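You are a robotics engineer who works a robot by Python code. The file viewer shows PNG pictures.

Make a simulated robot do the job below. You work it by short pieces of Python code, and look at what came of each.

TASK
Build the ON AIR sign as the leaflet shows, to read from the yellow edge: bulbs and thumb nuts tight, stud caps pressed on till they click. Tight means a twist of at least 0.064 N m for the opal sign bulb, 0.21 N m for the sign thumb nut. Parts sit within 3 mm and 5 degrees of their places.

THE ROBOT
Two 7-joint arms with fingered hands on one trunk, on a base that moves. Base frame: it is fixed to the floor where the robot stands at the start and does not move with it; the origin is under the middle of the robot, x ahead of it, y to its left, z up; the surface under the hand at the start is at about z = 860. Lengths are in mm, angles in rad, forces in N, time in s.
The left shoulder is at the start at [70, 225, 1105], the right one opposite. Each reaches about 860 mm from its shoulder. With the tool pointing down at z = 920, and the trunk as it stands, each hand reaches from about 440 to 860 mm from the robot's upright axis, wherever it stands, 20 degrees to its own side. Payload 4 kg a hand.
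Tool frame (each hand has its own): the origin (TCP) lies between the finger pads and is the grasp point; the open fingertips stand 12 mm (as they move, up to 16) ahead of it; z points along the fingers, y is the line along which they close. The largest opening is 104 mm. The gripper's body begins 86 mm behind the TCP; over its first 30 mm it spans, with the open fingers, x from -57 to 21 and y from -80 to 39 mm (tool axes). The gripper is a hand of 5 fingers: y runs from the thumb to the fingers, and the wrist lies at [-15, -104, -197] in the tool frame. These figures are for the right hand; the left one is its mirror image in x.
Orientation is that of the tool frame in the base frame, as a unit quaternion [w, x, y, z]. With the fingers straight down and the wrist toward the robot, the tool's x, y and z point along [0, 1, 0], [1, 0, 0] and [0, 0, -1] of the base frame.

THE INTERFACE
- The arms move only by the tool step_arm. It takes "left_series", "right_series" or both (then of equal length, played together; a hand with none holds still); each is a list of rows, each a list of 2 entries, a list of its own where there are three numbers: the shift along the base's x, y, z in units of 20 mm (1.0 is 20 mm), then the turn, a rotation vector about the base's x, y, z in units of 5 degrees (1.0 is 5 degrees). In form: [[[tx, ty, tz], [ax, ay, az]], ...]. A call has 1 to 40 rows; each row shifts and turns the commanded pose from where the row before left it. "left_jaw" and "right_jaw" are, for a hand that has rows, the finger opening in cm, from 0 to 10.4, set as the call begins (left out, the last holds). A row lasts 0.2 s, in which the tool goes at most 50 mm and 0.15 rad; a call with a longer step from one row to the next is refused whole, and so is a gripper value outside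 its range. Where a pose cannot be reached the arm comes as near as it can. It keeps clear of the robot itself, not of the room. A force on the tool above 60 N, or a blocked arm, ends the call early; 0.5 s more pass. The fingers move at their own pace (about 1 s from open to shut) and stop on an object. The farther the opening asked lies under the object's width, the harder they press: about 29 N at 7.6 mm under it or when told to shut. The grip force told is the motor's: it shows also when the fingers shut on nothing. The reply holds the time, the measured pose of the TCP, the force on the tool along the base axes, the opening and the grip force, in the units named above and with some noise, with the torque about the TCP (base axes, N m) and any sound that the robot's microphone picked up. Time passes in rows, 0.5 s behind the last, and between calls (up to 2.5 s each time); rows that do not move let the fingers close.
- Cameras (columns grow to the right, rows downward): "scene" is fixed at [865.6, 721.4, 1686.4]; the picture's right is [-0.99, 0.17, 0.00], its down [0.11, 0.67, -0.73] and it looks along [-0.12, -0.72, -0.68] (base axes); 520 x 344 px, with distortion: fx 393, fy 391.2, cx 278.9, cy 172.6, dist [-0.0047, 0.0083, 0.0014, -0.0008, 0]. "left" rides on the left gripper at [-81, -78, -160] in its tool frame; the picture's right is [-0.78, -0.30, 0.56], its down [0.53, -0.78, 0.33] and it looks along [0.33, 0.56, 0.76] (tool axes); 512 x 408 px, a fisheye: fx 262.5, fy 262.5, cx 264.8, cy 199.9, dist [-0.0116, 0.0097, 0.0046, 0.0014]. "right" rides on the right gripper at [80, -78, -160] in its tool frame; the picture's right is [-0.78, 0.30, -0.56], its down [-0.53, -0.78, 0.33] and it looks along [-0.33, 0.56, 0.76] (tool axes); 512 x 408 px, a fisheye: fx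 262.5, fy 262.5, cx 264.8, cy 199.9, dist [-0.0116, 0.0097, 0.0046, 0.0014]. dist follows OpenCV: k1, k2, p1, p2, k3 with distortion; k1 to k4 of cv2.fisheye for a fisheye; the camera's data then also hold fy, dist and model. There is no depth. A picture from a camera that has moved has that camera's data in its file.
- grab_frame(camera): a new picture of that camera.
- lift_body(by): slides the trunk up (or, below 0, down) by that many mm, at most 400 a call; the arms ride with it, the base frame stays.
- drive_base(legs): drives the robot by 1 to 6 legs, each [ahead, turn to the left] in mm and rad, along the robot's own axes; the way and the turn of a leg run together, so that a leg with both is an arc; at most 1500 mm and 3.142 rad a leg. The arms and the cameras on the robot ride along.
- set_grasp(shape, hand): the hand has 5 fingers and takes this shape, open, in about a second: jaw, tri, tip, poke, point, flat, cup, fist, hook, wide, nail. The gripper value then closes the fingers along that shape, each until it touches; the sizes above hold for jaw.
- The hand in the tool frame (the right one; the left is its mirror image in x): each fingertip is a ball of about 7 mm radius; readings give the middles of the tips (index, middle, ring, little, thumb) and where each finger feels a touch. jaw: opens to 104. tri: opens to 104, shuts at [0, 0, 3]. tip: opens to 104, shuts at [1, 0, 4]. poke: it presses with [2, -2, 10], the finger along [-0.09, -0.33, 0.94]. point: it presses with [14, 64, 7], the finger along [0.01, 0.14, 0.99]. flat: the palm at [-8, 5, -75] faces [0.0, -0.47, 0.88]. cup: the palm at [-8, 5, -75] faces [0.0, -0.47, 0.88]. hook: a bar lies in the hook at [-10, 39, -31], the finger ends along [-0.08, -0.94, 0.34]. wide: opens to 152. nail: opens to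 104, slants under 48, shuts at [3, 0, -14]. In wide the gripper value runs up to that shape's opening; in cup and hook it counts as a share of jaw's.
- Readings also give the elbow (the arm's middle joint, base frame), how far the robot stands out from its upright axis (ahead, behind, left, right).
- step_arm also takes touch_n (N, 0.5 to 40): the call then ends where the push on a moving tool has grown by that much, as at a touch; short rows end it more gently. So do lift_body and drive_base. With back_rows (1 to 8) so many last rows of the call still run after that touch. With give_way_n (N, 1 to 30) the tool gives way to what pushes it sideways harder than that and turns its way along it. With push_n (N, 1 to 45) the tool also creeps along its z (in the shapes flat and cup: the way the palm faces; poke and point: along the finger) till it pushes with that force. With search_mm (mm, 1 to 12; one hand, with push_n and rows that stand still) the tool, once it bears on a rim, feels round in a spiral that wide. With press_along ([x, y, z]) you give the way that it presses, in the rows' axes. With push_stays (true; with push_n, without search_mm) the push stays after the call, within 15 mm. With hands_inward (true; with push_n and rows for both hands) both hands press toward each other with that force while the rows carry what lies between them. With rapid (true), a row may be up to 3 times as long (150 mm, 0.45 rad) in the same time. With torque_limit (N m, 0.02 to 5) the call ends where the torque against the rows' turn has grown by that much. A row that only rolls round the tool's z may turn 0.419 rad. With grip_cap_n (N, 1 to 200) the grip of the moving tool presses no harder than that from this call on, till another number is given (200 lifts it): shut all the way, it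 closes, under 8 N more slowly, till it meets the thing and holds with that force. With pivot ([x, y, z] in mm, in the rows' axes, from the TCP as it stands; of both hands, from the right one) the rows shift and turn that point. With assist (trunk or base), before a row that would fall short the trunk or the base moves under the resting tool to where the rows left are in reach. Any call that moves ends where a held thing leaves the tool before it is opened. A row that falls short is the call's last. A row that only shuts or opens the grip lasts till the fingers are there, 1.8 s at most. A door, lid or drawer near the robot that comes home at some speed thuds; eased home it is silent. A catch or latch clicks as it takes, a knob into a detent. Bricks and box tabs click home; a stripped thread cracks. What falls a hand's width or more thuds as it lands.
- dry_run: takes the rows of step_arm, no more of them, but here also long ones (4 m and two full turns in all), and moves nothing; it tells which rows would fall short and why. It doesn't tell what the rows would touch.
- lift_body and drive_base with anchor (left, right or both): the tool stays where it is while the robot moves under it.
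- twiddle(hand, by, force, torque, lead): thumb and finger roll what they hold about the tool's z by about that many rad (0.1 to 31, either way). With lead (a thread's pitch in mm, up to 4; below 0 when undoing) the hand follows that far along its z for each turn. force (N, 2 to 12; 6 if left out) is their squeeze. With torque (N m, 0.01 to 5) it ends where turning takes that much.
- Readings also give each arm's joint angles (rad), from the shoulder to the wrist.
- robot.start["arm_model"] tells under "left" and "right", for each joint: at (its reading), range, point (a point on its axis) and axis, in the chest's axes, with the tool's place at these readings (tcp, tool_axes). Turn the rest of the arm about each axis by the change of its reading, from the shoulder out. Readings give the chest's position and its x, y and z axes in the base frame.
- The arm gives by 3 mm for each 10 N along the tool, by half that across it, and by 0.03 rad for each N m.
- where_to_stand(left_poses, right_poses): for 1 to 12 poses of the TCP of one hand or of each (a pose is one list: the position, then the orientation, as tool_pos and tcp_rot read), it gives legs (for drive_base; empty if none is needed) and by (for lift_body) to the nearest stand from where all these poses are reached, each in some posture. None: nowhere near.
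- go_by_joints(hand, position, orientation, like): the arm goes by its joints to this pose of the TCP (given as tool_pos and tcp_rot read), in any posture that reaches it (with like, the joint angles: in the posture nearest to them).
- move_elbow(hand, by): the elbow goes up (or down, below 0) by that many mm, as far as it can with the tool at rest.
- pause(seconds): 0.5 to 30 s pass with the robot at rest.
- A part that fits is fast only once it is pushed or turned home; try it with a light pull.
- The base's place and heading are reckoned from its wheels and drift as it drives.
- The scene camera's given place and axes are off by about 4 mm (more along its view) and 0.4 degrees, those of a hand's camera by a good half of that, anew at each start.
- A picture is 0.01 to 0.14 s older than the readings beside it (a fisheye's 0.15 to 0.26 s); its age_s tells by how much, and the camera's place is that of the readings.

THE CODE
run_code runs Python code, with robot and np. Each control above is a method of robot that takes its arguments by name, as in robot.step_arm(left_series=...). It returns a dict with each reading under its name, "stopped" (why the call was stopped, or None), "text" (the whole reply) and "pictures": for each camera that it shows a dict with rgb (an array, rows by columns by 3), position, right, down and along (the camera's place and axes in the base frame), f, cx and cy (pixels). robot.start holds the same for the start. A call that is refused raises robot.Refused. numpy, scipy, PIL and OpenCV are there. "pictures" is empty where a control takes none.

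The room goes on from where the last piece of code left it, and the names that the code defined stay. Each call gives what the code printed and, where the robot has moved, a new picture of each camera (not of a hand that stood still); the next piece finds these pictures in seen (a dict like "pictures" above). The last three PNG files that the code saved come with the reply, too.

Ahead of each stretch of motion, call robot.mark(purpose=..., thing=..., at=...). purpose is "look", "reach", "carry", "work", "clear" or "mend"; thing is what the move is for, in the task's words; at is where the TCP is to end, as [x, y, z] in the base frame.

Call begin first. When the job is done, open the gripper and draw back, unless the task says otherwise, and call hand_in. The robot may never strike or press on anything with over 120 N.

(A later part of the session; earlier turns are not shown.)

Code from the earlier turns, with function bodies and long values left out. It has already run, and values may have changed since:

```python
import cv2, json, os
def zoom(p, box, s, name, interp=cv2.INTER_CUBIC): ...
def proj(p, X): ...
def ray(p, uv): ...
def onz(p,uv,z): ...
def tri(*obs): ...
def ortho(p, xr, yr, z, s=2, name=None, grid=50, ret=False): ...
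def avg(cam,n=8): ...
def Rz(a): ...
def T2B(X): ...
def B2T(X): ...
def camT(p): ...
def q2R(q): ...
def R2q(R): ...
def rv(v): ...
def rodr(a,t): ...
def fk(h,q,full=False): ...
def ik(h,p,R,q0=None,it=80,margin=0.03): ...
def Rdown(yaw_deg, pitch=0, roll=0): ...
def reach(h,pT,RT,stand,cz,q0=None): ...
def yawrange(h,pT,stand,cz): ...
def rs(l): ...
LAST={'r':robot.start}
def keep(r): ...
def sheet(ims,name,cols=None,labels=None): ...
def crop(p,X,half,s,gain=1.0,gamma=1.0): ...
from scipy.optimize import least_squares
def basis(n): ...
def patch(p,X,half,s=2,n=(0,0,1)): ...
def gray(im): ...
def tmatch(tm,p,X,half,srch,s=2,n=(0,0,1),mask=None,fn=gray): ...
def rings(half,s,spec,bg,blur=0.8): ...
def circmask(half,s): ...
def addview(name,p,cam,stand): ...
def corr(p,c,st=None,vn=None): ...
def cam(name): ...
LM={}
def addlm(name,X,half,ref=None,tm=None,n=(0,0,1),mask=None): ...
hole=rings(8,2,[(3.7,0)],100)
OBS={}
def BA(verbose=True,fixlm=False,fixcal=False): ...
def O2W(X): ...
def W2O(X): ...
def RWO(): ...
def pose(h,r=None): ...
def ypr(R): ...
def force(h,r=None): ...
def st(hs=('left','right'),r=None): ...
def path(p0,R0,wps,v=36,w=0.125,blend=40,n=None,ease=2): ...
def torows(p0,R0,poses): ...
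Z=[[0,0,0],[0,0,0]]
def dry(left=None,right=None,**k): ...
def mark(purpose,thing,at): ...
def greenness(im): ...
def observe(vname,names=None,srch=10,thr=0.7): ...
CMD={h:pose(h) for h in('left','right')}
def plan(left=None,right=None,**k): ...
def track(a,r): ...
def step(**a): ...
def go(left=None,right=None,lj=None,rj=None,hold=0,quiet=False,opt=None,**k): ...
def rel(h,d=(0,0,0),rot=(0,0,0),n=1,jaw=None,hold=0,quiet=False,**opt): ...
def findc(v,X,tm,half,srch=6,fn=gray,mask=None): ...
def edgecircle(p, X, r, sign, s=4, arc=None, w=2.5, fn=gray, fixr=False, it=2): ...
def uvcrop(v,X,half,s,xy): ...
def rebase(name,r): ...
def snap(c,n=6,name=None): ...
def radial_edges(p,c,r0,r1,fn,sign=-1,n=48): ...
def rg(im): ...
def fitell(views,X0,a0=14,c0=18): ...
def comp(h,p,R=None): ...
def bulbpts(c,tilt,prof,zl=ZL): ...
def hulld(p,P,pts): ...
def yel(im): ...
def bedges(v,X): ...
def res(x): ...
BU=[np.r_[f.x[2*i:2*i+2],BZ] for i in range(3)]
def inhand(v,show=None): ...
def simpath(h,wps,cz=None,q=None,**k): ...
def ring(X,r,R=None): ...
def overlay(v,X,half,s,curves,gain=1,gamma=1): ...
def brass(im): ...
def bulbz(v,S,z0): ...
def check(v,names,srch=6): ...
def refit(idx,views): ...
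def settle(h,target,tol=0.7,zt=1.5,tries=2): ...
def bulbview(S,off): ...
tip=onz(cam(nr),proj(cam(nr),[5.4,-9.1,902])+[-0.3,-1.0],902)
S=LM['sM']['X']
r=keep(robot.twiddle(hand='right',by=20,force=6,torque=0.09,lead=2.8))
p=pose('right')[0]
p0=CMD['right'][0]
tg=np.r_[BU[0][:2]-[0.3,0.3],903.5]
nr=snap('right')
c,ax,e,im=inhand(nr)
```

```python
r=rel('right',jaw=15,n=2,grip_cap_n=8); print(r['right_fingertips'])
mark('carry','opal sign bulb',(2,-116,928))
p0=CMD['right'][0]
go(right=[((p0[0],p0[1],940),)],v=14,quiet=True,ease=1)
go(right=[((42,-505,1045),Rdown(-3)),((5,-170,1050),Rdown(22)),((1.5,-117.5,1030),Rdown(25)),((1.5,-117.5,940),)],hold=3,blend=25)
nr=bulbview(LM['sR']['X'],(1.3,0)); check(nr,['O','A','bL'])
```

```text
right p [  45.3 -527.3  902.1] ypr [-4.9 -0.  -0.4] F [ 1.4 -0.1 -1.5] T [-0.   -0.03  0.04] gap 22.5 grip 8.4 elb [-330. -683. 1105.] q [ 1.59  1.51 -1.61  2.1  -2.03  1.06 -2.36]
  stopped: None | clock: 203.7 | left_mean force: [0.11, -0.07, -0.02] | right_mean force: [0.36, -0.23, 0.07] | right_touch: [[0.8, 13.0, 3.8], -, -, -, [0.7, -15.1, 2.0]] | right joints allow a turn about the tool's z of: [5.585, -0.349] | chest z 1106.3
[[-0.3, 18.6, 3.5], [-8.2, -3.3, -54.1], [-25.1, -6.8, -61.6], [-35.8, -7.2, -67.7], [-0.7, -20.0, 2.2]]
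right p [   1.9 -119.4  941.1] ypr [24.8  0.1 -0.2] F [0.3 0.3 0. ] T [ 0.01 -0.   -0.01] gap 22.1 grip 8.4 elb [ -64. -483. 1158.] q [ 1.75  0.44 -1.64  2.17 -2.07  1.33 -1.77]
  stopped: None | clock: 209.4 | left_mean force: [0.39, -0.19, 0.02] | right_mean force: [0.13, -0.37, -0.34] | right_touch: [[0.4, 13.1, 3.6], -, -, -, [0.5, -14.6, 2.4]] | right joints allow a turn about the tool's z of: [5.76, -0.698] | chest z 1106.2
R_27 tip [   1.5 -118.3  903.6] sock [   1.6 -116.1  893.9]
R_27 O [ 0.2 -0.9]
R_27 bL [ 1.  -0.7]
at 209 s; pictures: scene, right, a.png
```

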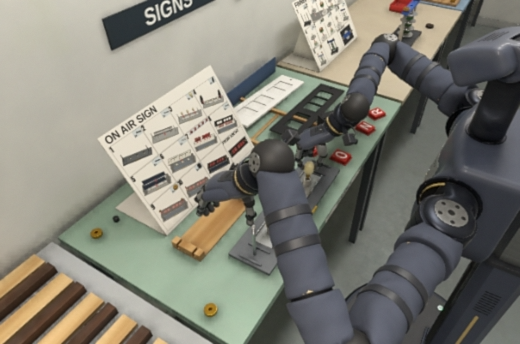

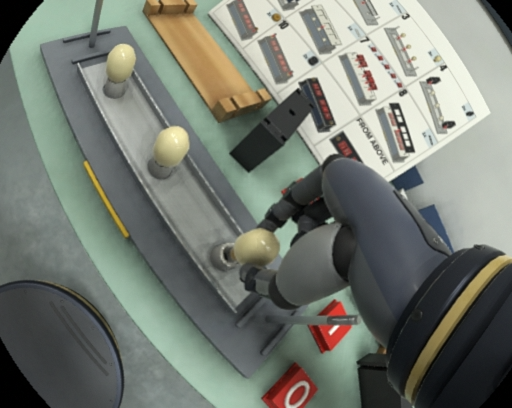

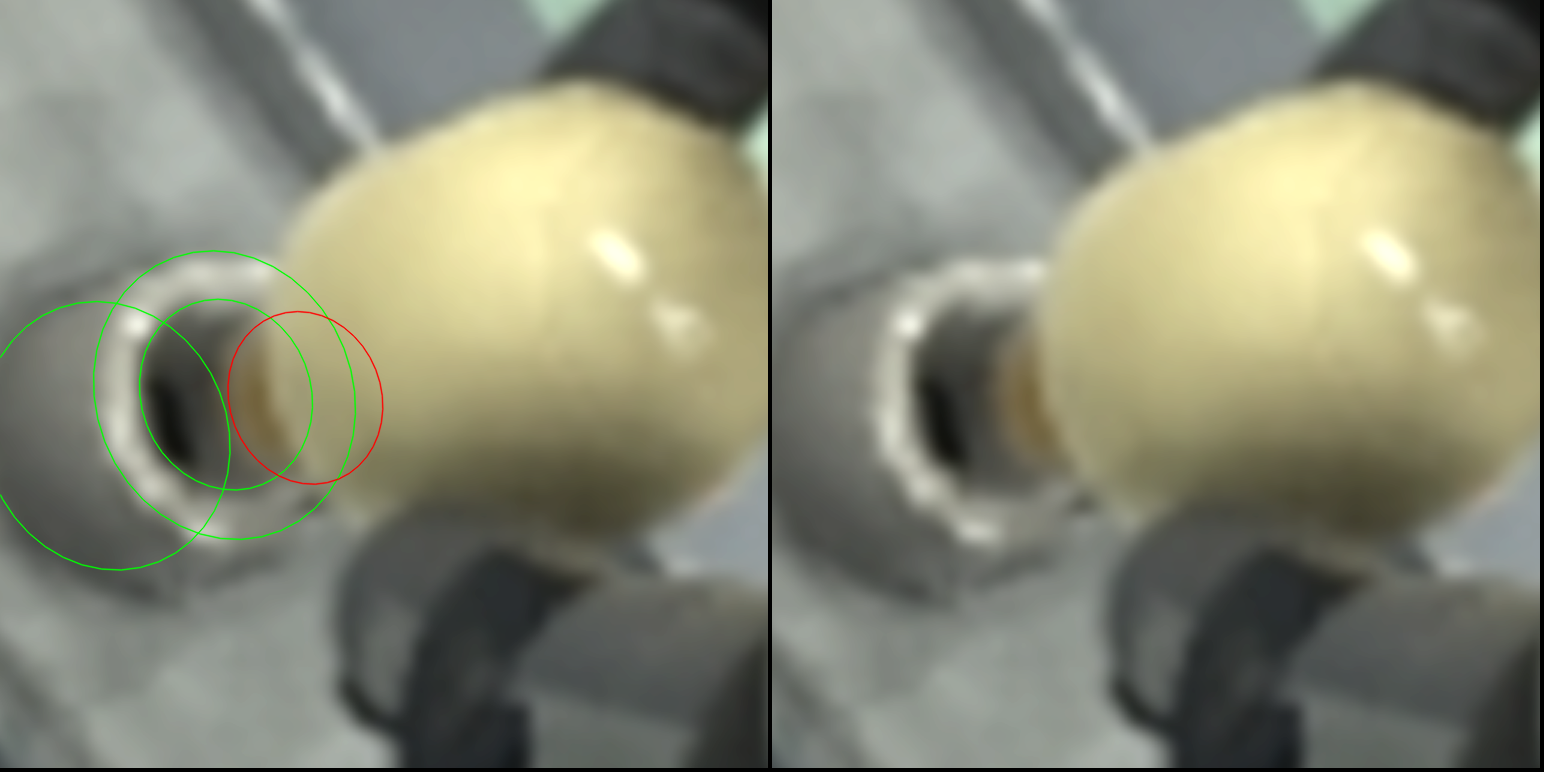

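```python
tg=pose('right')[0]+np.r_[0,1.6,-6]
rel('right',(0,1.2,-6),n=2,hold=1,quiet=True); settle('right',tg,tol=1.0,zt=3)
r=rel('right',(0,0,-14),n=7,touch_n=2)
nr=snap('right');p=pose('right')[0]
sheet([crop(cam(nr),p-[0,0,25],40,8,1.3)],'a.png')
```

```text
right p [   1.9 -117.2  934.8] ypr [24.8  0.1 -0.2] F [-0.9 -0.1 -1. ] T [ 0.03 -0.01  0.03] gap 21.9 grip 8.1 elb [ -67. -483. 1156.] q [ 1.74  0.44 -1.64  2.17 -2.08  1.32 -1.76]
  stopped: None | clock: 210.6 | right_touch: [[0.9, 12.6, 3.7], -, -, -, [0.8, -15.3, 3.4]] | right joints allow a turn about the tool's z of: [5.585, -0.698] | chest z 1106.2
right p [   3.2 -116.4  926.8] ypr [24.8  0.  -0.2] F [ 2.2  1.8 -2.5] T [-0.02  0.06  0.01] gap 20.8 grip 7.9 elb [ -66. -484. 1153.] q [ 1.73  0.44 -1.66  2.17 -2.1   1.32 -1.76]
  stopped: stopped in row 5 (right hand): the force on the tool changed by as much as was asked; the commanded pose now lies on the row's line, as far along as the tool got | clock: 212.2 | right_touch: [[0.7, 14.1, 4.2], -, -, -, [0.2, -13.7, 3.2]] | right joints allow a turn about the tool's z of: [5.585, -0.698] | stopped in row 5 (right hand): the force on the tool changed by as much as was asked; the commanded pose now lies on the row's line, as far along as the tool got | chest z 1105.4
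at 212 s; pictures: scene, right, a.png
```

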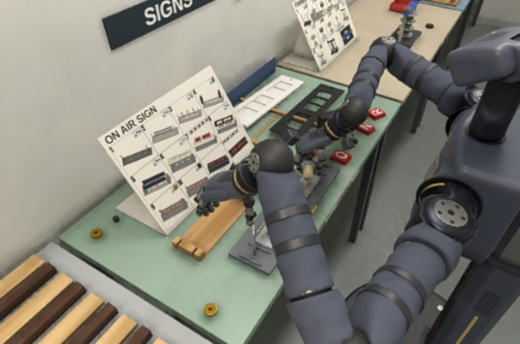

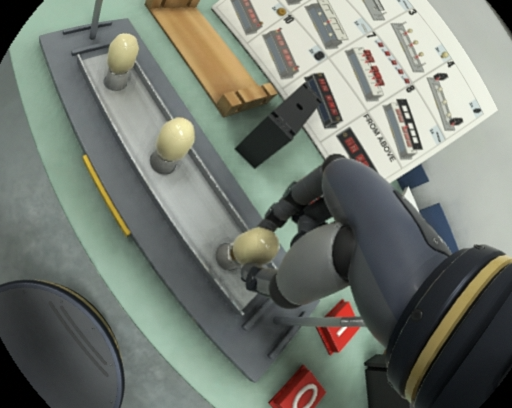

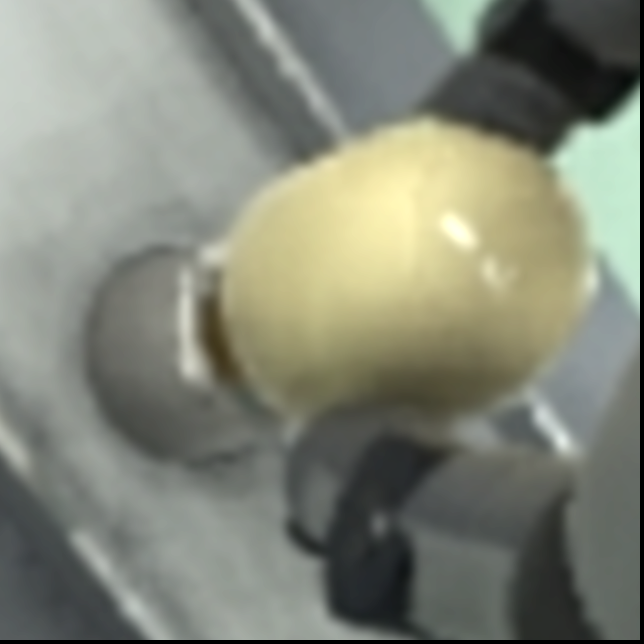

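```python
mark('work','opal sign bulb',(3,-116,920))
r=keep(robot.twiddle(hand='right',by=20,force=6,torque=0.09,lead=2.8)); CMD['right']=pose('right'); st('right'); print(r['right_fingertips'])
nr=snap('right');p=pose('right')[0]; print([bulbz(nr,LM[k]['X'],921) for k in('sL','sM','sR')])
sheet([crop(cam(nr),LM[k]['X']+[0,0,10],36,8,1.2) for k in('sL','sM','sR')],'a.png')
```

```text
right p [   3.5 -115.8  921.1] ypr [ 1.4 -0.   0.3] F [0.4 0.6 0. ] T [-0.   -0.01 -0.01] gap 32.8 grip 0.1 elb [ -49. -442. 1152.] q [ 1.72  0.3  -1.66  2.13 -2.11  1.6  -1.34]
  stopped: the twist at the wrist rose to the torque asked for | clock: 267.6 | left_mean force: [-0.04, -0.05, 0.11] | right_mean force: [-0.46, -0.67, 0.27] | fingers rolled: 15.045 | strokes: 22 | stopped: the twist at the wrist rose to the torque asked for | chest z 1107.6
[[0.1, 24.2, 3.8], [-9.1, -3.8, -46.9], [-25.4, -7.5, -56.1], [-35.7, -9.2, -61.7], [-0.3, -25.9, 3.0]]
[array([921.1,   4.3,  93.8]), array([921.9,   1.7,  -9.7]), array([ 921.4,    0. , -112.9])]
at 268 s; pictures: scene, right, a.png
```

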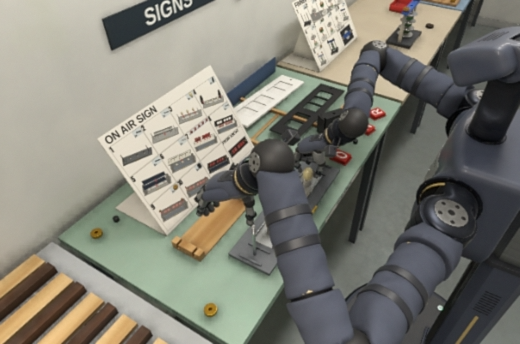

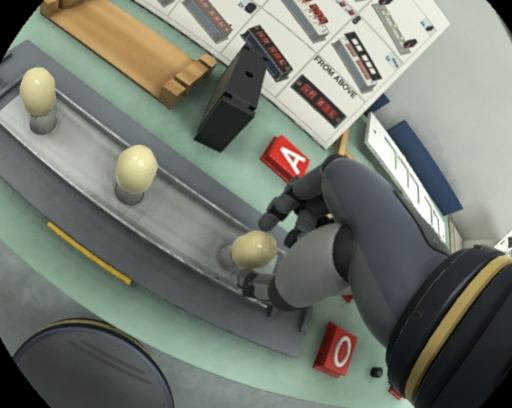

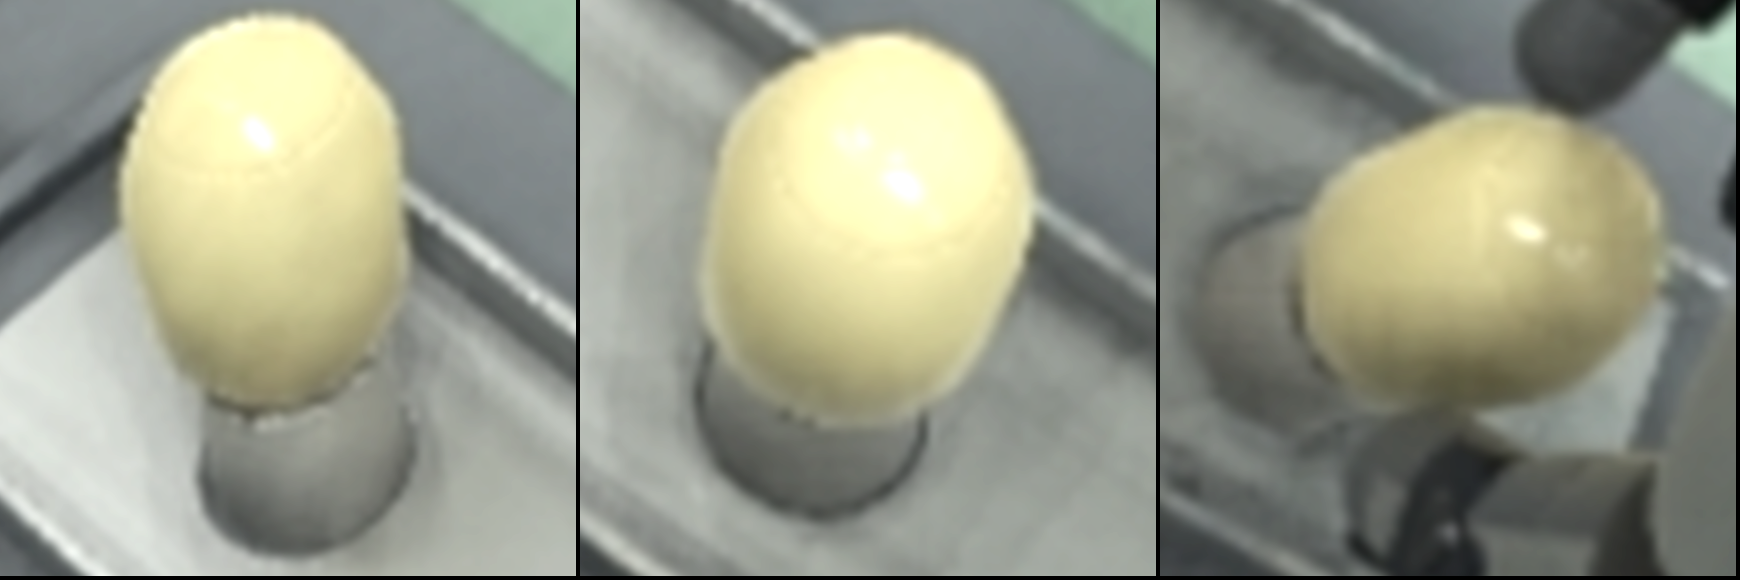

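```python
for k in('sL','sM','sR'): LM[k]['gone']=True
def G(im,gain=2.5,gamma=.9): return np.clip(255*(im/255.*gain)**gamma,0,255).astype(np.uint8)
def orthoG(v,X,half,z,s,grid=10,gain=1,hy=None):
    p=dict(cam(v)); p['rgb']=G(p['rgb'],gain,1) if gain!=1 else p['rgb']; hy=hy or half
    x,y=int(round(X[0]/10)*10),int(round(X[1]/10)*10)
    return ortho(p,(x-half,x+half),(y-hy,y+hy),z,s,grid=grid)
sheet([orthoG('R_26',LM['bR']['X'],70,928.3,5,20,2.2),orthoG('L1',LM['bL']['X'],70,928,5,20,2.2)],'a.png')
sheet([orthoG('R_23',(7,177),50,872,7,10,1.5),orthoG('L_5',(0,-195),50,872,7,10,1.5)],'b.png')
```

```text
at 268 s; pictures: a.png, b.png
```

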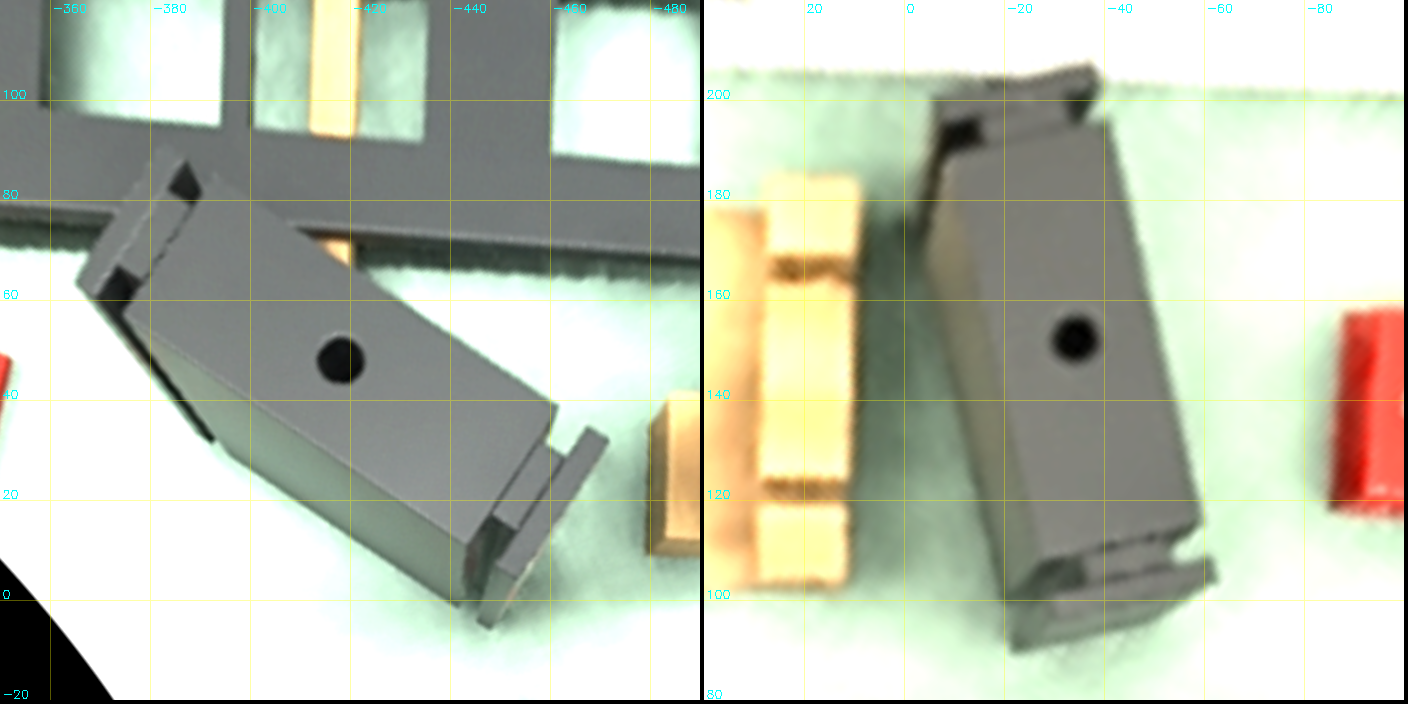

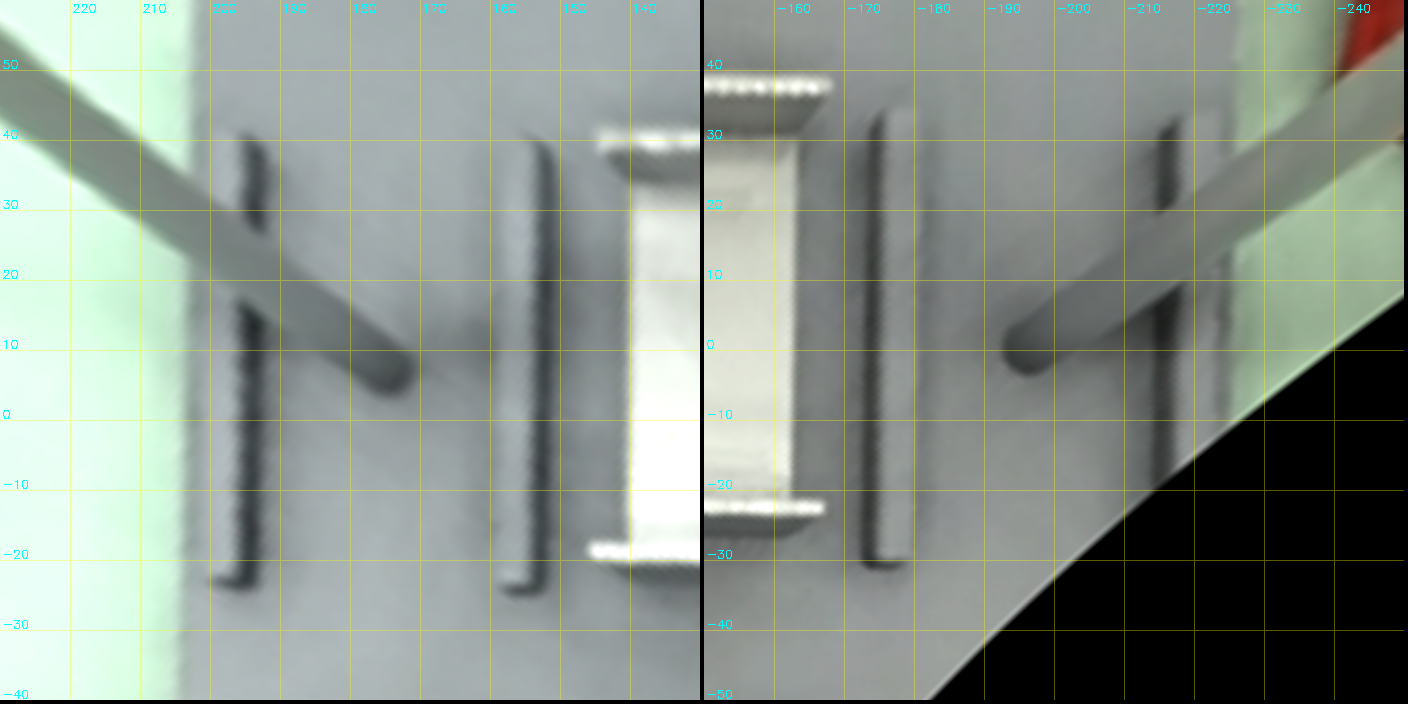

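```python
STL=np.array([7.0,174.5,990]);STR=np.array([0.2,-196.3,990])
def studcur(S): return [(ring(S,3.6),(255,0,0)),(ring(S-[0,0,30],3.6),(0,255,0)),(ring(np.r_[S[:2],872],3.6),(0,255,0))]
ims=[overlay(v,STL-[0,0,15],28,7,studcur(STL),1.3) for v in('R_15','R_23','R_25','L1')]+[overlay(v,STR-[0,0,15],28,7,studcur(STR),1.3) for v in('L_3','R_27','R_23','R_4')]
sheet(ims,'a.png',4)
```

```text
at 268 s; pictures: a.png
```

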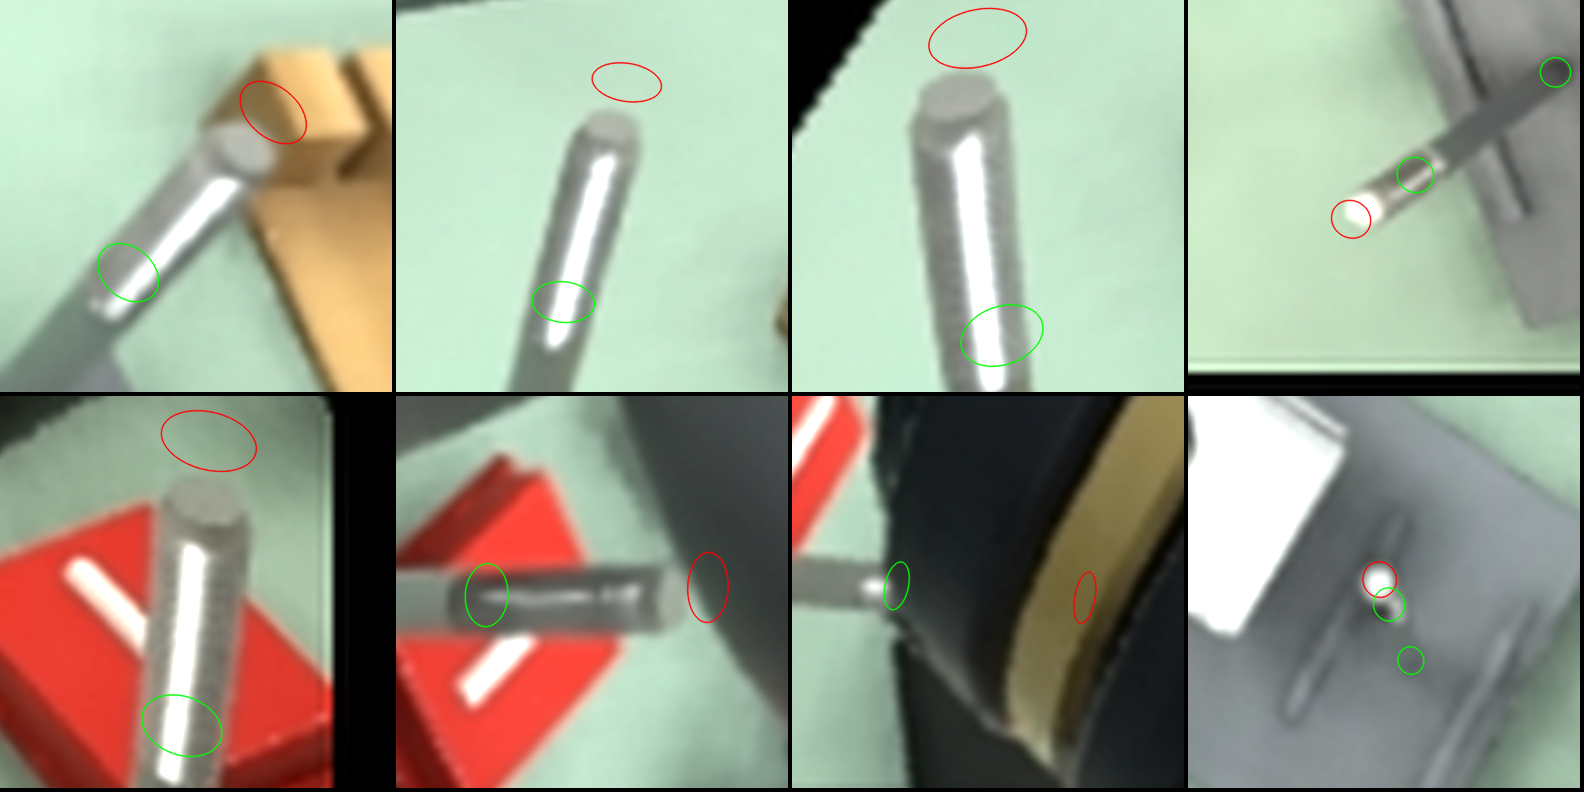

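```python
pk={'tL':(STL,[('R_15',(247,152)),('R_23',(609-396,128)),('R_25',(958-792,95)),('L1',(1363-1188,212))]),'tR':(STR,[('L_3',(203,501-396)),('R_27',(671-396,596-396)),('R_4',(1378-1188,583-396))])}
for k,(X,l) in pk.items():
    addlm(k,X-[0,0,6],4,tm=hole); LM[k]['gone']=True
    for v,xy in l: OBS[(v,k)]=uvcrop(v,X-[0,0,15],28,7,xy)
for v,ks in(('R_23',['sR','nut1','nut2']),('R_27',['O','bL']),('R_25',['bL']),('R_26',['N','bR','kL']),('R_28',['A','O','bL'])): print(observe(v,ks,srch=4,thr=.8)[1])
BA()
simpath('right',[((3,-116,1030),Rdown(0)),((48,-419,1010),Rdown(-34)),((48,-419,916),),((48,-419,1070),),((0,-196,1070),Rdown(-91)),((0,-196,928),)])
print();simpath('left',[((152,-34,1040),Rdown(-77)),((152,-34,916),),((152,-34,1070),),((7,174,1070),Rdown(-91)),((7,174,928),)])
print();simpath('left',[((152,-34,1040),Rdown(103)),((152,-34,916),),((152,-34,1070),),((7,174,1070),Rdown(89)),((7,174,928),)])
```

```text
['R_23 sR 0.95', 'R_23 nut1 0.98']
['R_27 O 0.83', 'R_27 bL 0.96']
['R_25 bL 0.96']
['R_26 bR 0.91']
['R_28 bL 0.95']
cost 77.4 n 323
sL [  6.1  94.6 893.3] [0.4 0.4 1.9] 5
sM [  4.4 -10.3 893.2] [0.4 0.4 1.9] 7
sR [   2.6 -115.2  893.1] [0.4 0.4 1.9] 6
bL [152.9 -33.4 928. ] [0.4 0.4 1.9] 12
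bR [  49.2 -418.5  928.7] [0.5 0.4 2. ] 6
nut1 [ 18.1 347.2 873.2] [0.4 0.5 2. ] 6
kL [ 170.4 -296.   887. ] [0.6 0.5 2.1] 4
A [ 151.4 -136.   874.4] [0.5 0.5 2. ] 10
I [  65.3 -276.6  874.8] [0.5 0.5 2.1] 4
O [ -35.5 -286.5  874.8] [0.4 0.5 2. ] 5
N [ -51.3 -476.7  875.3] [0.5 0.4 2. ] 6
R [ -59.5 -578.6  876.4] [0.5 0.5 2.1] 6
f1 [110.  323.9 860. ] [0.5 0.5 2. ] 4
f2 [213.4 313.3 860.6] [0.5 0.4 2. ] 4
f3 [317.5 302.7 860.6] [0.6 0.5 2.1] 4
nut2 [401.2 315.2 873.8] [0.8 0.5 2.1] 4
tL [  7.2 174.8 984.9] [0.4 0.4 1.9] 4
tR [   0.9 -195.2  984.6] [0.4 0.4 1.9] 3
left [-0.78 -0.35  0.93  0.06  0.09  0.06] [1.15 0.73 1.49 0.06 0.06 0.05]
right [-0.81 -1.5   0.19 -0.36  0.03 -0.06] [1.1  0.76 1.49 0.05 0.05 0.04]
scene [-3.38  0.89  0.73  0.18  0.79 -0.39] [1.59 2.41 1.72 0.11 0.08 0.08]
stand 0 [ -1.62 -10.08  -0.99]
big [('R_11', 'N', [-0.68, 0.56])]
0 [   3. -116.  933.] [ 1.73  0.3  -1.64  2.12 -2.08  1.61 -1.34] 0.0 0.0 elb [ -50. -439. 1159.]
3 [   5. -129. 1022.] [ 1.88  0.33 -1.48  2.08 -1.86  1.71 -1.42] 0.0 0.0 elb [ -64. -450. 1206.]
6 [  20. -232. 1022.] [ 1.88  0.61 -1.5   2.19 -1.85  1.76 -1.41] 0.0 0.0 elb [-100. -533. 1196.]
9 [  36. -336. 1015.] [ 1.87  0.88 -1.53  2.22 -1.9   1.77 -1.47] 0.0 0.0 elb [-154. -601. 1176.]
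12 [  48. -419.  975.] [ 1.8   1.08 -1.61  2.2  -2.03  1.71 -1.51] 0.0 0.0 elb [-202. -641. 1146.]
15 [  48. -419. 1003.] [ 1.85  1.07 -1.57  2.18 -1.97  1.75 -1.54] 0.0 0.0 elb [-201. -639. 1157.]
18 [  38. -374. 1070.] [ 2.03  0.85 -1.56  2.07 -1.76  1.98 -1.28] 0.0 0.0 elb [-159. -593. 1211.]
21 [  21. -292. 1070.] [ 2.23  0.49 -1.81  1.93 -1.41  1.98 -0.72] 0.0 0.0 elb [-127. -498. 1287.]
24 [   3. -210. 1064.] [ 2.27  0.17 -1.89  1.69 -1.09  1.98 -0.33] 0.0 0.0 elb [-110. -398. 1313.]
27 [   0. -196.  963.] [ 2.11  0.1  -1.99  1.74 -1.15  1.82 -0.14] 0.0 0.0 elb [ -79. -374. 1270.]
end [ 2.05  0.08 -2.03  1.75 -1.19  1.76 -0.11] 0.0 0.0

0 [  24.  222. 1079.] [ 1.7   1.42 -1.12  2.08  1.5  -1.54  0.61] 0.0 0.0 elb [-289.  416. 1125.]
3 [  57.  156. 1069.] [ 1.66  1.25 -1.14  2.    1.57 -1.43  0.39] 0.0 0.0 elb [-236.  399. 1126.]
6 [  94.   82. 1058.] [ 1.61  1.03 -1.16  1.83  1.66 -1.35  0.09] 0.0 0.0 elb [-170.  364. 1124.]
9 [ 131.    7. 1046.] [ 1.58  0.76 -1.17  1.58  1.77 -1.36 -0.28] 0.0 0.0 elb [-105.  305. 1119.]
12 [152. -34. 974.] [ 1.46  0.63 -1.2   1.44  1.78 -1.3  -0.55] 0.0 0.0 elb [ -80.  269. 1085.]
15 [ 152.  -34. 1006.] [ 1.52  0.62 -1.19  1.42  1.8  -1.36 -0.53] 0.0 0.0 elb [ -77.  265. 1101.]
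18 [ 119.   14. 1070.] [ 1.6   0.72 -1.12  1.47  1.92 -1.51 -0.56] 0.0 0.0 elb [ -98.  295. 1125.]
21 [  57.  102. 1070.] [ 1.55  0.99 -1.04  1.63  2.06 -1.62 -0.71] 0.0 0.0 elb [-160.  357. 1114.]
24 [   7.  174. 1035.] [ 1.43  1.24 -1.01  1.74  2.16 -1.65 -0.93] 0.0 0.0 elb [-231.  398. 1101.]
27 [  7. 174. 940.] [ 1.24  1.31 -1.09  1.81  2.1  -1.44 -1.08] 0.0 0.0 elb [-254.  406. 1083.]
end [ 1.22  1.31 -1.1   1.82  2.09 -1.41 -1.1 ] 0.0 0.0

0 [  23.  224. 1079.] [ 1.71  1.41 -1.12  2.09  1.46 -1.58  0.7 ] 0.0 0.0 elb [-286.  415. 1126.]
3 [  47.  176. 1072.] [ 1.73  1.17 -1.18  2.12  1.27 -1.8   1.18] 0.0 0.0 elb [-213.  388. 1138.]
6 [  74.  122. 1064.] [ 1.88  0.89 -1.44  2.    1.25 -1.97  1.69] 0.0 0.0 elb [-145.  334. 1179.]
9 [ 101.   68. 1056.] [ 2.06  0.59 -1.75  1.76  1.44 -1.98  2.12] 0.0 0.0 elb [-104.  258. 1237.]
12 [ 128.   15. 1047.] [ 2.1   0.29 -1.94  1.41  1.69 -1.98  2.41] 0.0 0.0 elb [ -77.  166. 1264.]
15 [ 152.  -34. 1006.] [ 2.01  0.02 -2.1   1.03  1.9  -1.97  2.59] 0.0 0.0 elb [ -57.   80. 1240.]
18 [152. -34. 973.] [ 1.97  0.03 -2.12  1.05  1.89 -1.92  2.63] 0.0 0.0 elb [ -51.   81. 1226.]
21 [ 138.  -13. 1068.] [ 2.19  0.05 -2.2   1.09  2.02 -1.98  2.51] 0.0 0.0 elb [ -84.   90. 1291.]
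24 [  77.   74. 1070.] [ 2.37  0.37 -2.22  1.59  1.97 -1.88  2.54] 0.0 0.0 elb [-132.  196. 1324.]
27 [  16.  161. 1065.] [ 2.54  0.69 -2.3   1.94  1.84 -1.87  2.47] 0.0 0.0 elb [-196.  290. 1318.]
30 [  7. 174. 964.] [ 2.39  0.74 -2.4   2.1   1.67 -1.7   2.63] 0.0 0.0 elb [-174.  304. 1282.]
end [ 2.31  0.73 -2.43  2.11  1.61 -1.64  2.69] 0.0 0.0
at 268 s; pictures: none, as the robot has not moved
```

```python
STL=LM['tL']['X'].copy();STR=LM['tR']['X'].copy(); BASEYAW=-np.degrees(np.arctan2(STL[0]-STR[0],STL[1]-STR[1])); print(BASEYAW)
mark('clear','opal sign bulb',(3,-116,1031))
rel('right',(0,0,0),n=1,jaw=46,quiet=True)
def lift(by,**k):
    r=keep(robot.lift_body(by=by,**k))
    for h in CMD: CMD[h]=pose(h)
    st(); return r
lift(110)
mark('reach','end block',(49,-418.5,916))
r=keep(robot.set_grasp(shape='jaw',hand='right'))
wl=[((120,40,1080),Rdown(-60)),((152.9,-33.4,965),Rdown(-76.7))]; wr=[((30,-330,1040),Rdown(-22)),((49.2,-418.5,965),Rdown(-33.9))]
dry(left=wl+[((152.9,-33.4,916),)],right=wr+[((49.2,-418.5,916),)])
```

```text
-0.9807815230240606
left p [  20.4  231.1 1188.8] ypr [-0.8 -0.  -0.1] F [ 0.2 -0.2  0.3] T [0.   0.   0.01] gap 73.7 grip 0.0 elb [-295.  417. 1232.] q [ 1.72  1.44 -1.13  2.08  1.49 -1.55  0.63]
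right p [   3.  -115.8 1029.2] ypr [ 1.4 -0.1  0.3] F [-0.2 -0.5  0.5] T [ 0.   -0.04  0.01] gap 43.8 grip 0.1 elb [ -50. -440. 1261.] q [ 1.72  0.3  -1.66  2.13 -2.11  1.6  -1.34]
  stopped: None | clock: 270.5 | chest z 1215.8
16 rows: every row is in reach
left fingertips at the last pose, as now bent (base frame): [[770.0, -154.0, 913.0], [785.0, -161.0, 913.0], [799.0, -169.0, 917.0], [813.0, -177.0, 930.0], [813.0, -78.0, 914.0]]
right fingertips at the last pose, as now bent (base frame): [[493.0, -405.0, 915.0], [476.0, -410.0, 914.0], [460.0, -416.0, 918.0], [445.0, -417.0, 937.0], [453.0, -295.0, 916.0]]
at 272 s; pictures: scene, right, left
```

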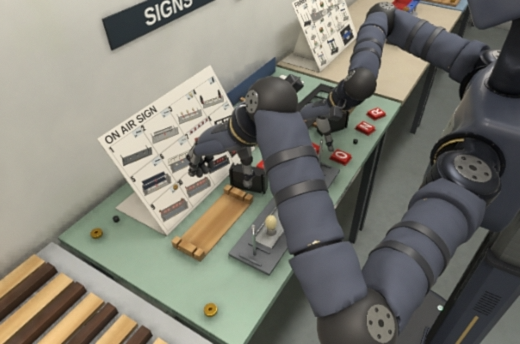

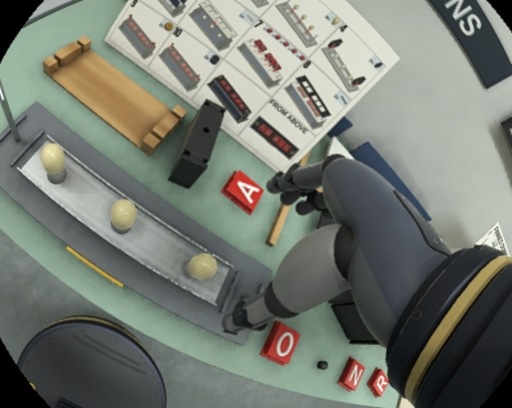

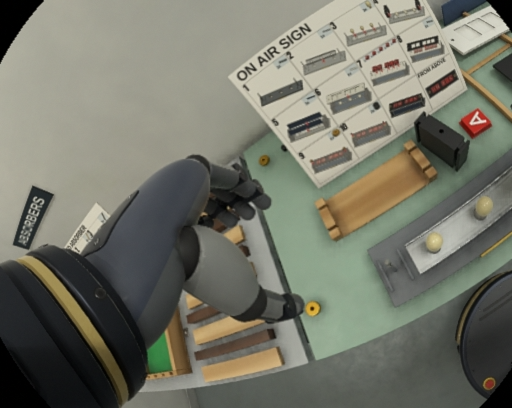

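```python
go(left=wl,right=wr,lj=54,rj=54,hold=3)
nl=snap('left');nr=snap('right');print(nl,nr)
check(nl,['bL','A','I','O']);check(nr,['bR','N','O','I','kL'])
def edgeline(p,A,B,sign,w=2.5,fn=gray,n=30):
    # level edge from A to B; sign>0: brighter on the left of A->B. returns points on the edge
    A=np.array(A,float);B=np.array(B,float); d=(B-A)/np.linalg.norm(B-A); nrm=np.array([-d[1],d[0],0]); nrm/=np.linalg.norm(nrm)
    t=np.arange(-w,w+.01,.05); C=A+np.linspace(0,1,n)[:,None]*(B-A); Gp=C[:,None]+nrm*t[None,:,None]
    uv=proj(p,Gp).astype(np.float32); I=cv2.remap(fn(p['rgb']),uv[...,0],uv[...,1],cv2.INTER_CUBIC)
    I=cv2.GaussianBlur(I,(0,0),sigmaX=6,sigmaY=1,borderType=cv2.BORDER_REPLICATE); g=np.gradient(I,axis=1); g=np.abs(g) if sign==0 else g*sign
    j=g.argmax(1); ok=(j>2)&(j<len(t)-3); s=np.linspace(0,np.linalg.norm(B-A),n)
    if ok.sum()<4: return None
    f=least_squares(lambda x:x[0]+x[1]*(s[ok]-s[-1]/2)-t[j][ok],[np.median(t[j][ok]),0],loss='cauchy',f_scale=.2)
    return dict(mid=(A+B)/2+nrm*f.x[0],ang=np.degrees(np.arctan2(d[1],d[0])+np.arctan(f.x[1])),off=f.x[0],err=float(np.median(np.abs(f.fun))),n=int(ok.sum()))
def blockcur(c,ang,z):
    R=Rz(np.radians(ang)); f=lambda P,zz:np.array([[x,y,0] for x,y in P])@R.T+[c[0],c[1],zz]
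    core=[(41.3,16.6),(-41.3,16.6),(-41.3,-16.6),(41.3,-16.6)]
    dense=lambda P:[np.array(P[i])*(1-t)+np.array(P[(i+1)%4])*t for i in range(4) for t in np.linspace(0,1,8)]
    return [(f(dense(core),z),(255,0,0)),(f(dense(core),z-68),(0,255,0)),(ring([c[0],c[1],z],4.6),(255,0,0))]
sheet([overlay(nl,LM['bL']['X']-[0,0,20],95,4.5,blockcur(LM['bL']['X'],13.3,928.3),2),overlay(nr,LM['bR']['X']-[0,0,20],95,4.5,blockcur(LM['bR']['X'],56.1,928.3),2)],'a.png')
```

```text
left p [153.3 -35.  965.5] ypr [-76.9   0.1  -0.4] F [ 0.9 -0.5  0.4] T [-0.01 -0.01  0.01] gap 53.6 grip 0.0 elb [ -90.  272. 1145.] q [ 1.3   0.64 -1.3   1.44  1.72 -1.11 -0.65]
right p [  49.5 -421.7  968.2] ypr [-34.    0.1  -0.1] F [ 0.4 -0.5  0.3] T [ 0.01  0.07 -0.01] gap 53.7 grip 0.0 elb [-195. -639. 1220.] q [ 1.64  1.07 -1.82  2.2  -2.3   1.52 -1.35]
  stopped: None | clock: 277.2 | left_mean force: [0.25, 0.14, 0.22] | right_mean force: [0.31, 0.1, 0.38] | left joints allow a turn about the tool's z of: [2.094, -3.665] | right joints allow a turn about the tool's z of: [4.887, -1.047] | chest z 1215.2
L_30 R_31
L_30 bL [-0.7 -0.6]
L_30 A [-0.7 -0.9]
L_30 I [-0.6 -0.6]
R_31 bR [-0.1 -2. ]
R_31 N [ 0.9 -1.7]
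R_31 O [ 0.1 -2.5]
R_31 I [-0.5 -2.6]
R_31 kL [ 0.6 -3.2]
at 277 s; pictures: scene, right, left, a.png
```

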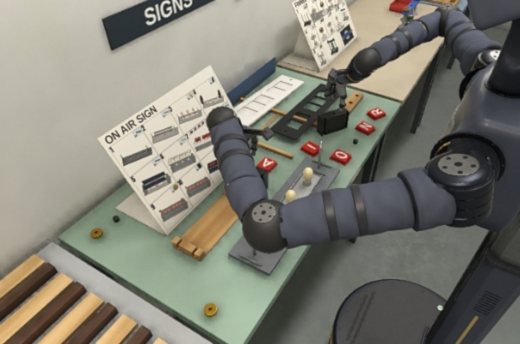

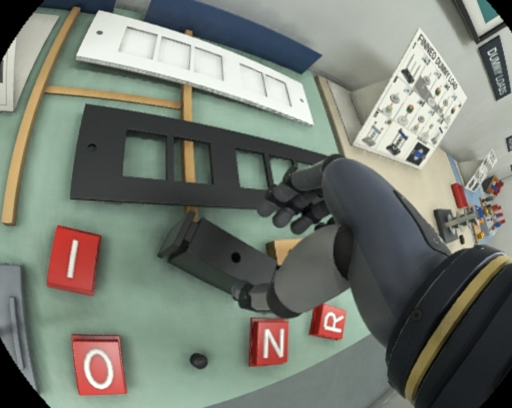

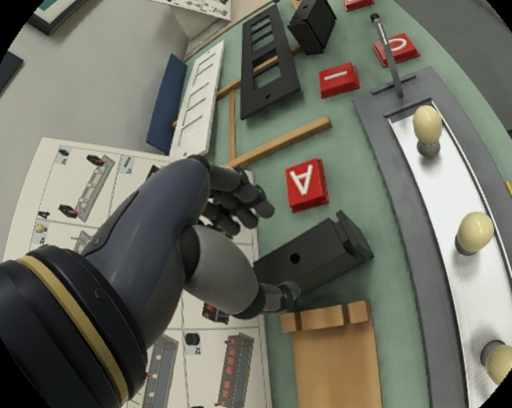

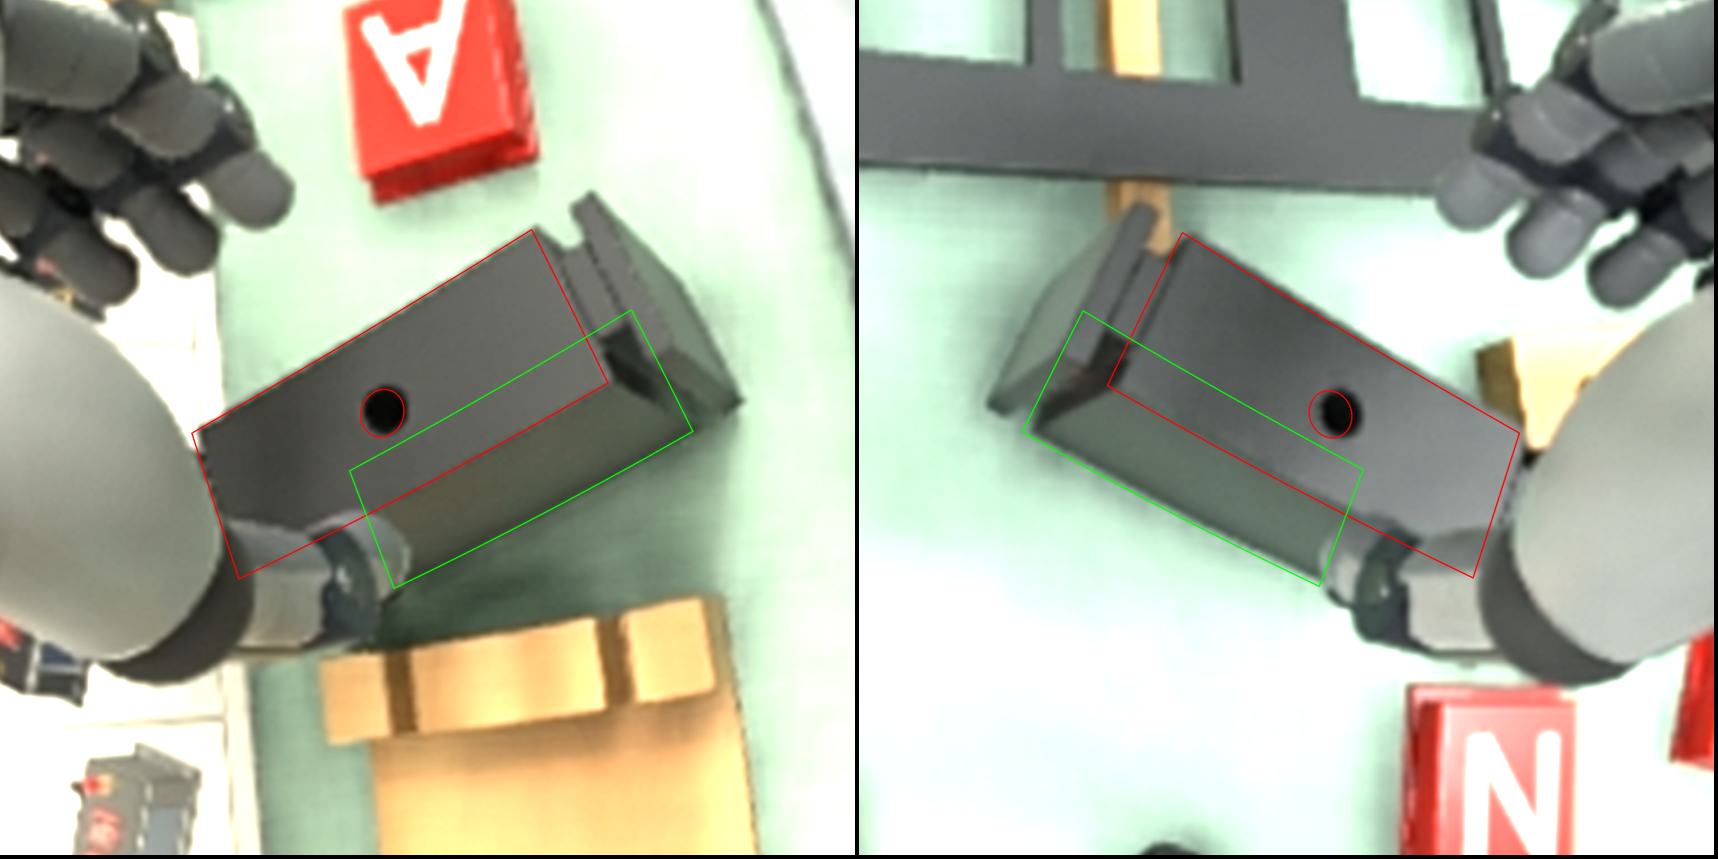

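```python
print(LAST['r']['chest position'],LAST['r']['chest axes'],LAST['r']['robot x, y, heading'])
for i in range(2):
    r=keep(robot.pause(seconds=0.5)); print(np.round(pose('left')[0],1),np.round(pose('right')[0],1),r['chest position'],r['chest axes'],r['robot x, y, heading'])
nl=snap('left');nr=snap('right');print(nl,nr)
check(nl,['bL','A','I','O']);check(nr,['bR','N','O','I','kL'])
```

```text
[279.7, 178.9, 1215.2] [[0.7649, -0.6442, -0.0001], [0.6442, 0.7649, 0.0], [0.0001, -0.0001, 1.0]] [277.9, 178.9, -0.695]
[153.3 -35.  965.6] [  49.8 -419.5  968.6] [279.7, 178.9, 1215.2] [[0.7648, -0.6442, -0.0002], [0.6442, 0.7648, 0.0], [0.0001, -0.0001, 1.0]] [277.9, 178.9, -0.695]
[153.4 -34.8 965.6] [  49.7 -419.5  968.6] [279.7, 178.8, 1215.2] [[0.7648, -0.6442, -0.0002], [0.6442, 0.7648, 0.0], [0.0001, -0.0001, 1.0]] [278.0, 178.9, -0.695]
L_32 R_33
L_32 bL [-0.5 -0.6]
L_32 A [-0.4 -0.8]
L_32 I [ 0.2 -0.3]
R_33 bR [ 0.4 -0.4]
R_33 N [ 1.  -0.2]
R_33 O [ 0.3 -0.4]
R_33 I [ 0.2 -0.5]
R_33 kL [ 1.5 -1.6]
at 278 s; pictures: scene
```

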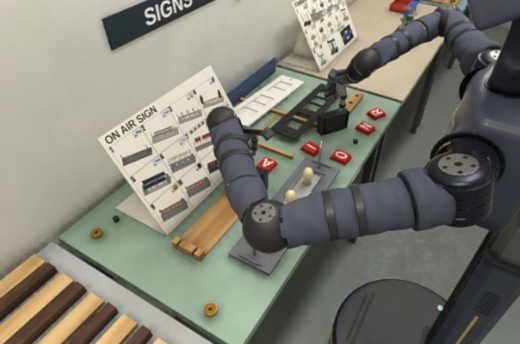

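```python
observe(nl,['bL','A','I'],srch=4,thr=.8);observe(nr,['bR','N','O','I'],srch=4,thr=.8); BA(False)
for k in('bL','bR','tL','tR'): print(k,np.round(LM[k]['X'],1))
go(left=[comp('left',np.r_[LM['bL']['X'][:2],918],Rdown(-76.7))],right=[comp('right',np.r_[LM['bR']['X'][:2],918],Rdown(-33.9))],v=16,hold=2,lj=48,rj=48)
nl0=snap('left');nr0=snap('right')
r=step(left_series=[Z]*3,right_series=[Z]*3,left_jaw=2.2,right_jaw=2.2,grip_cap_n=20); st(); print(r['left_fingertips'],r['right_fingertips'])
nl=snap('left');nr=snap('right');print(nl0,nr0,nl,nr)
sheet([overlay(nl,LM['bL']['X']-[0,0,20],110,4,blockcur(LM['bL']['X'],13.3,928.3),2),overlay(nr,LM['bR']['X']-[0,0,20],110,4,blockcur(LM['bR']['X'],56.1,928.3),2)],'a.png')
```

```text
bL [152.5 -33.6 928.1]
bR [  48.9 -418.6  928.7]
tL [  6.9 174.6 985. ]
tR [   0.5 -195.3  984.7]
left p [152.8 -31.2 918.3] ypr [-76.8  -0.2   0.2] F [0.2 0.  0.8] T [-0.   -0.03 -0.02] gap 47.9 grip 0.1 elb [ -98.  270. 1125.] q [ 1.22  0.64 -1.31  1.42  1.68 -1.04 -0.7 ]
right p [  48.6 -419.   915.2] ypr [-34.    0.1  -0.1] F [ 0.3 -0.2 -0.6] T [ 0.01  0.01 -0.01] gap 47.9 grip 0.1 elb [-187. -636. 1199.] q [ 1.52  1.04 -1.87  2.16 -2.43  1.45 -1.28]
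  stopped: None | clock: 279.9 | left_mean force: [0.32, 0.06, 0.3] | right_mean force: [0.28, 0.3, -0.13] | left joints allow a turn about the tool's z of: [2.094, -3.665] | right joints allow a turn about the tool's z of: [4.887, -1.222] | chest z 1215.2
left p [152.9 -31.2 918.3] ypr [-76.8  -0.1   0.2] F [-0.1 -0.2  1.1] T [0.   0.01 0.01] gap 29.6 grip 20.3 elb [ -98.  270. 1125.] q [ 1.22  0.64 -1.31  1.42  1.68 -1.04 -0.7 ]
right p [  48.9 -419.   915.2] ypr [-34.    0.1  -0.1] F [-0.8  0.4  0.4] T [-0.02 -0.    0.01] gap 27.0 grip 20.2 elb [-187. -636. 1199.] q [ 1.52  1.04 -1.87  2.16 -2.43  1.45 -1.28]
  stopped: None | clock: 281.2 | left_mean force: [-0.01, -0.21, -0.08] | left_touch: [[-5.9, 17.8, 4.1], [11.3, 16.4, 3.7], [27.3, 16.2, -0.3], [42.0, 14.7, -11.8], [-0.7, -16.5, 2.6]] | right_mean force: [-0.05, -0.13, 0.12] | right_touch: [[4.9, 17.1, 4.2], [-11.8, 16.4, 3.5], [-27.4, 15.3, -0.1], [-41.7, 12.7, -12.6], [1.5, -17.3, 2.5]] | left joints allow a turn about the tool's z of: [2.094, -3.665] | right joints allow a turn about the tool's z of: [4.887, -1.222] | chest z 1215.2
[[-6.5, 21.8, 4.6], [11.0, 22.1, 2.3], [27.8, 20.8, -0.8], [42.3, 20.2, -11.6], [-0.8, -20.4, 3.3]] [[5.4, 22.2, 3.9], [-11.0, 21.0, 4.0], [-27.1, 20.4, 0.1], [-43.4, 18.8, -12.1], [0.9, -22.1, 2.5]]
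L_34 R_35 L_36 R_37
at 281 s; pictures: scene, right, left, a.png
```

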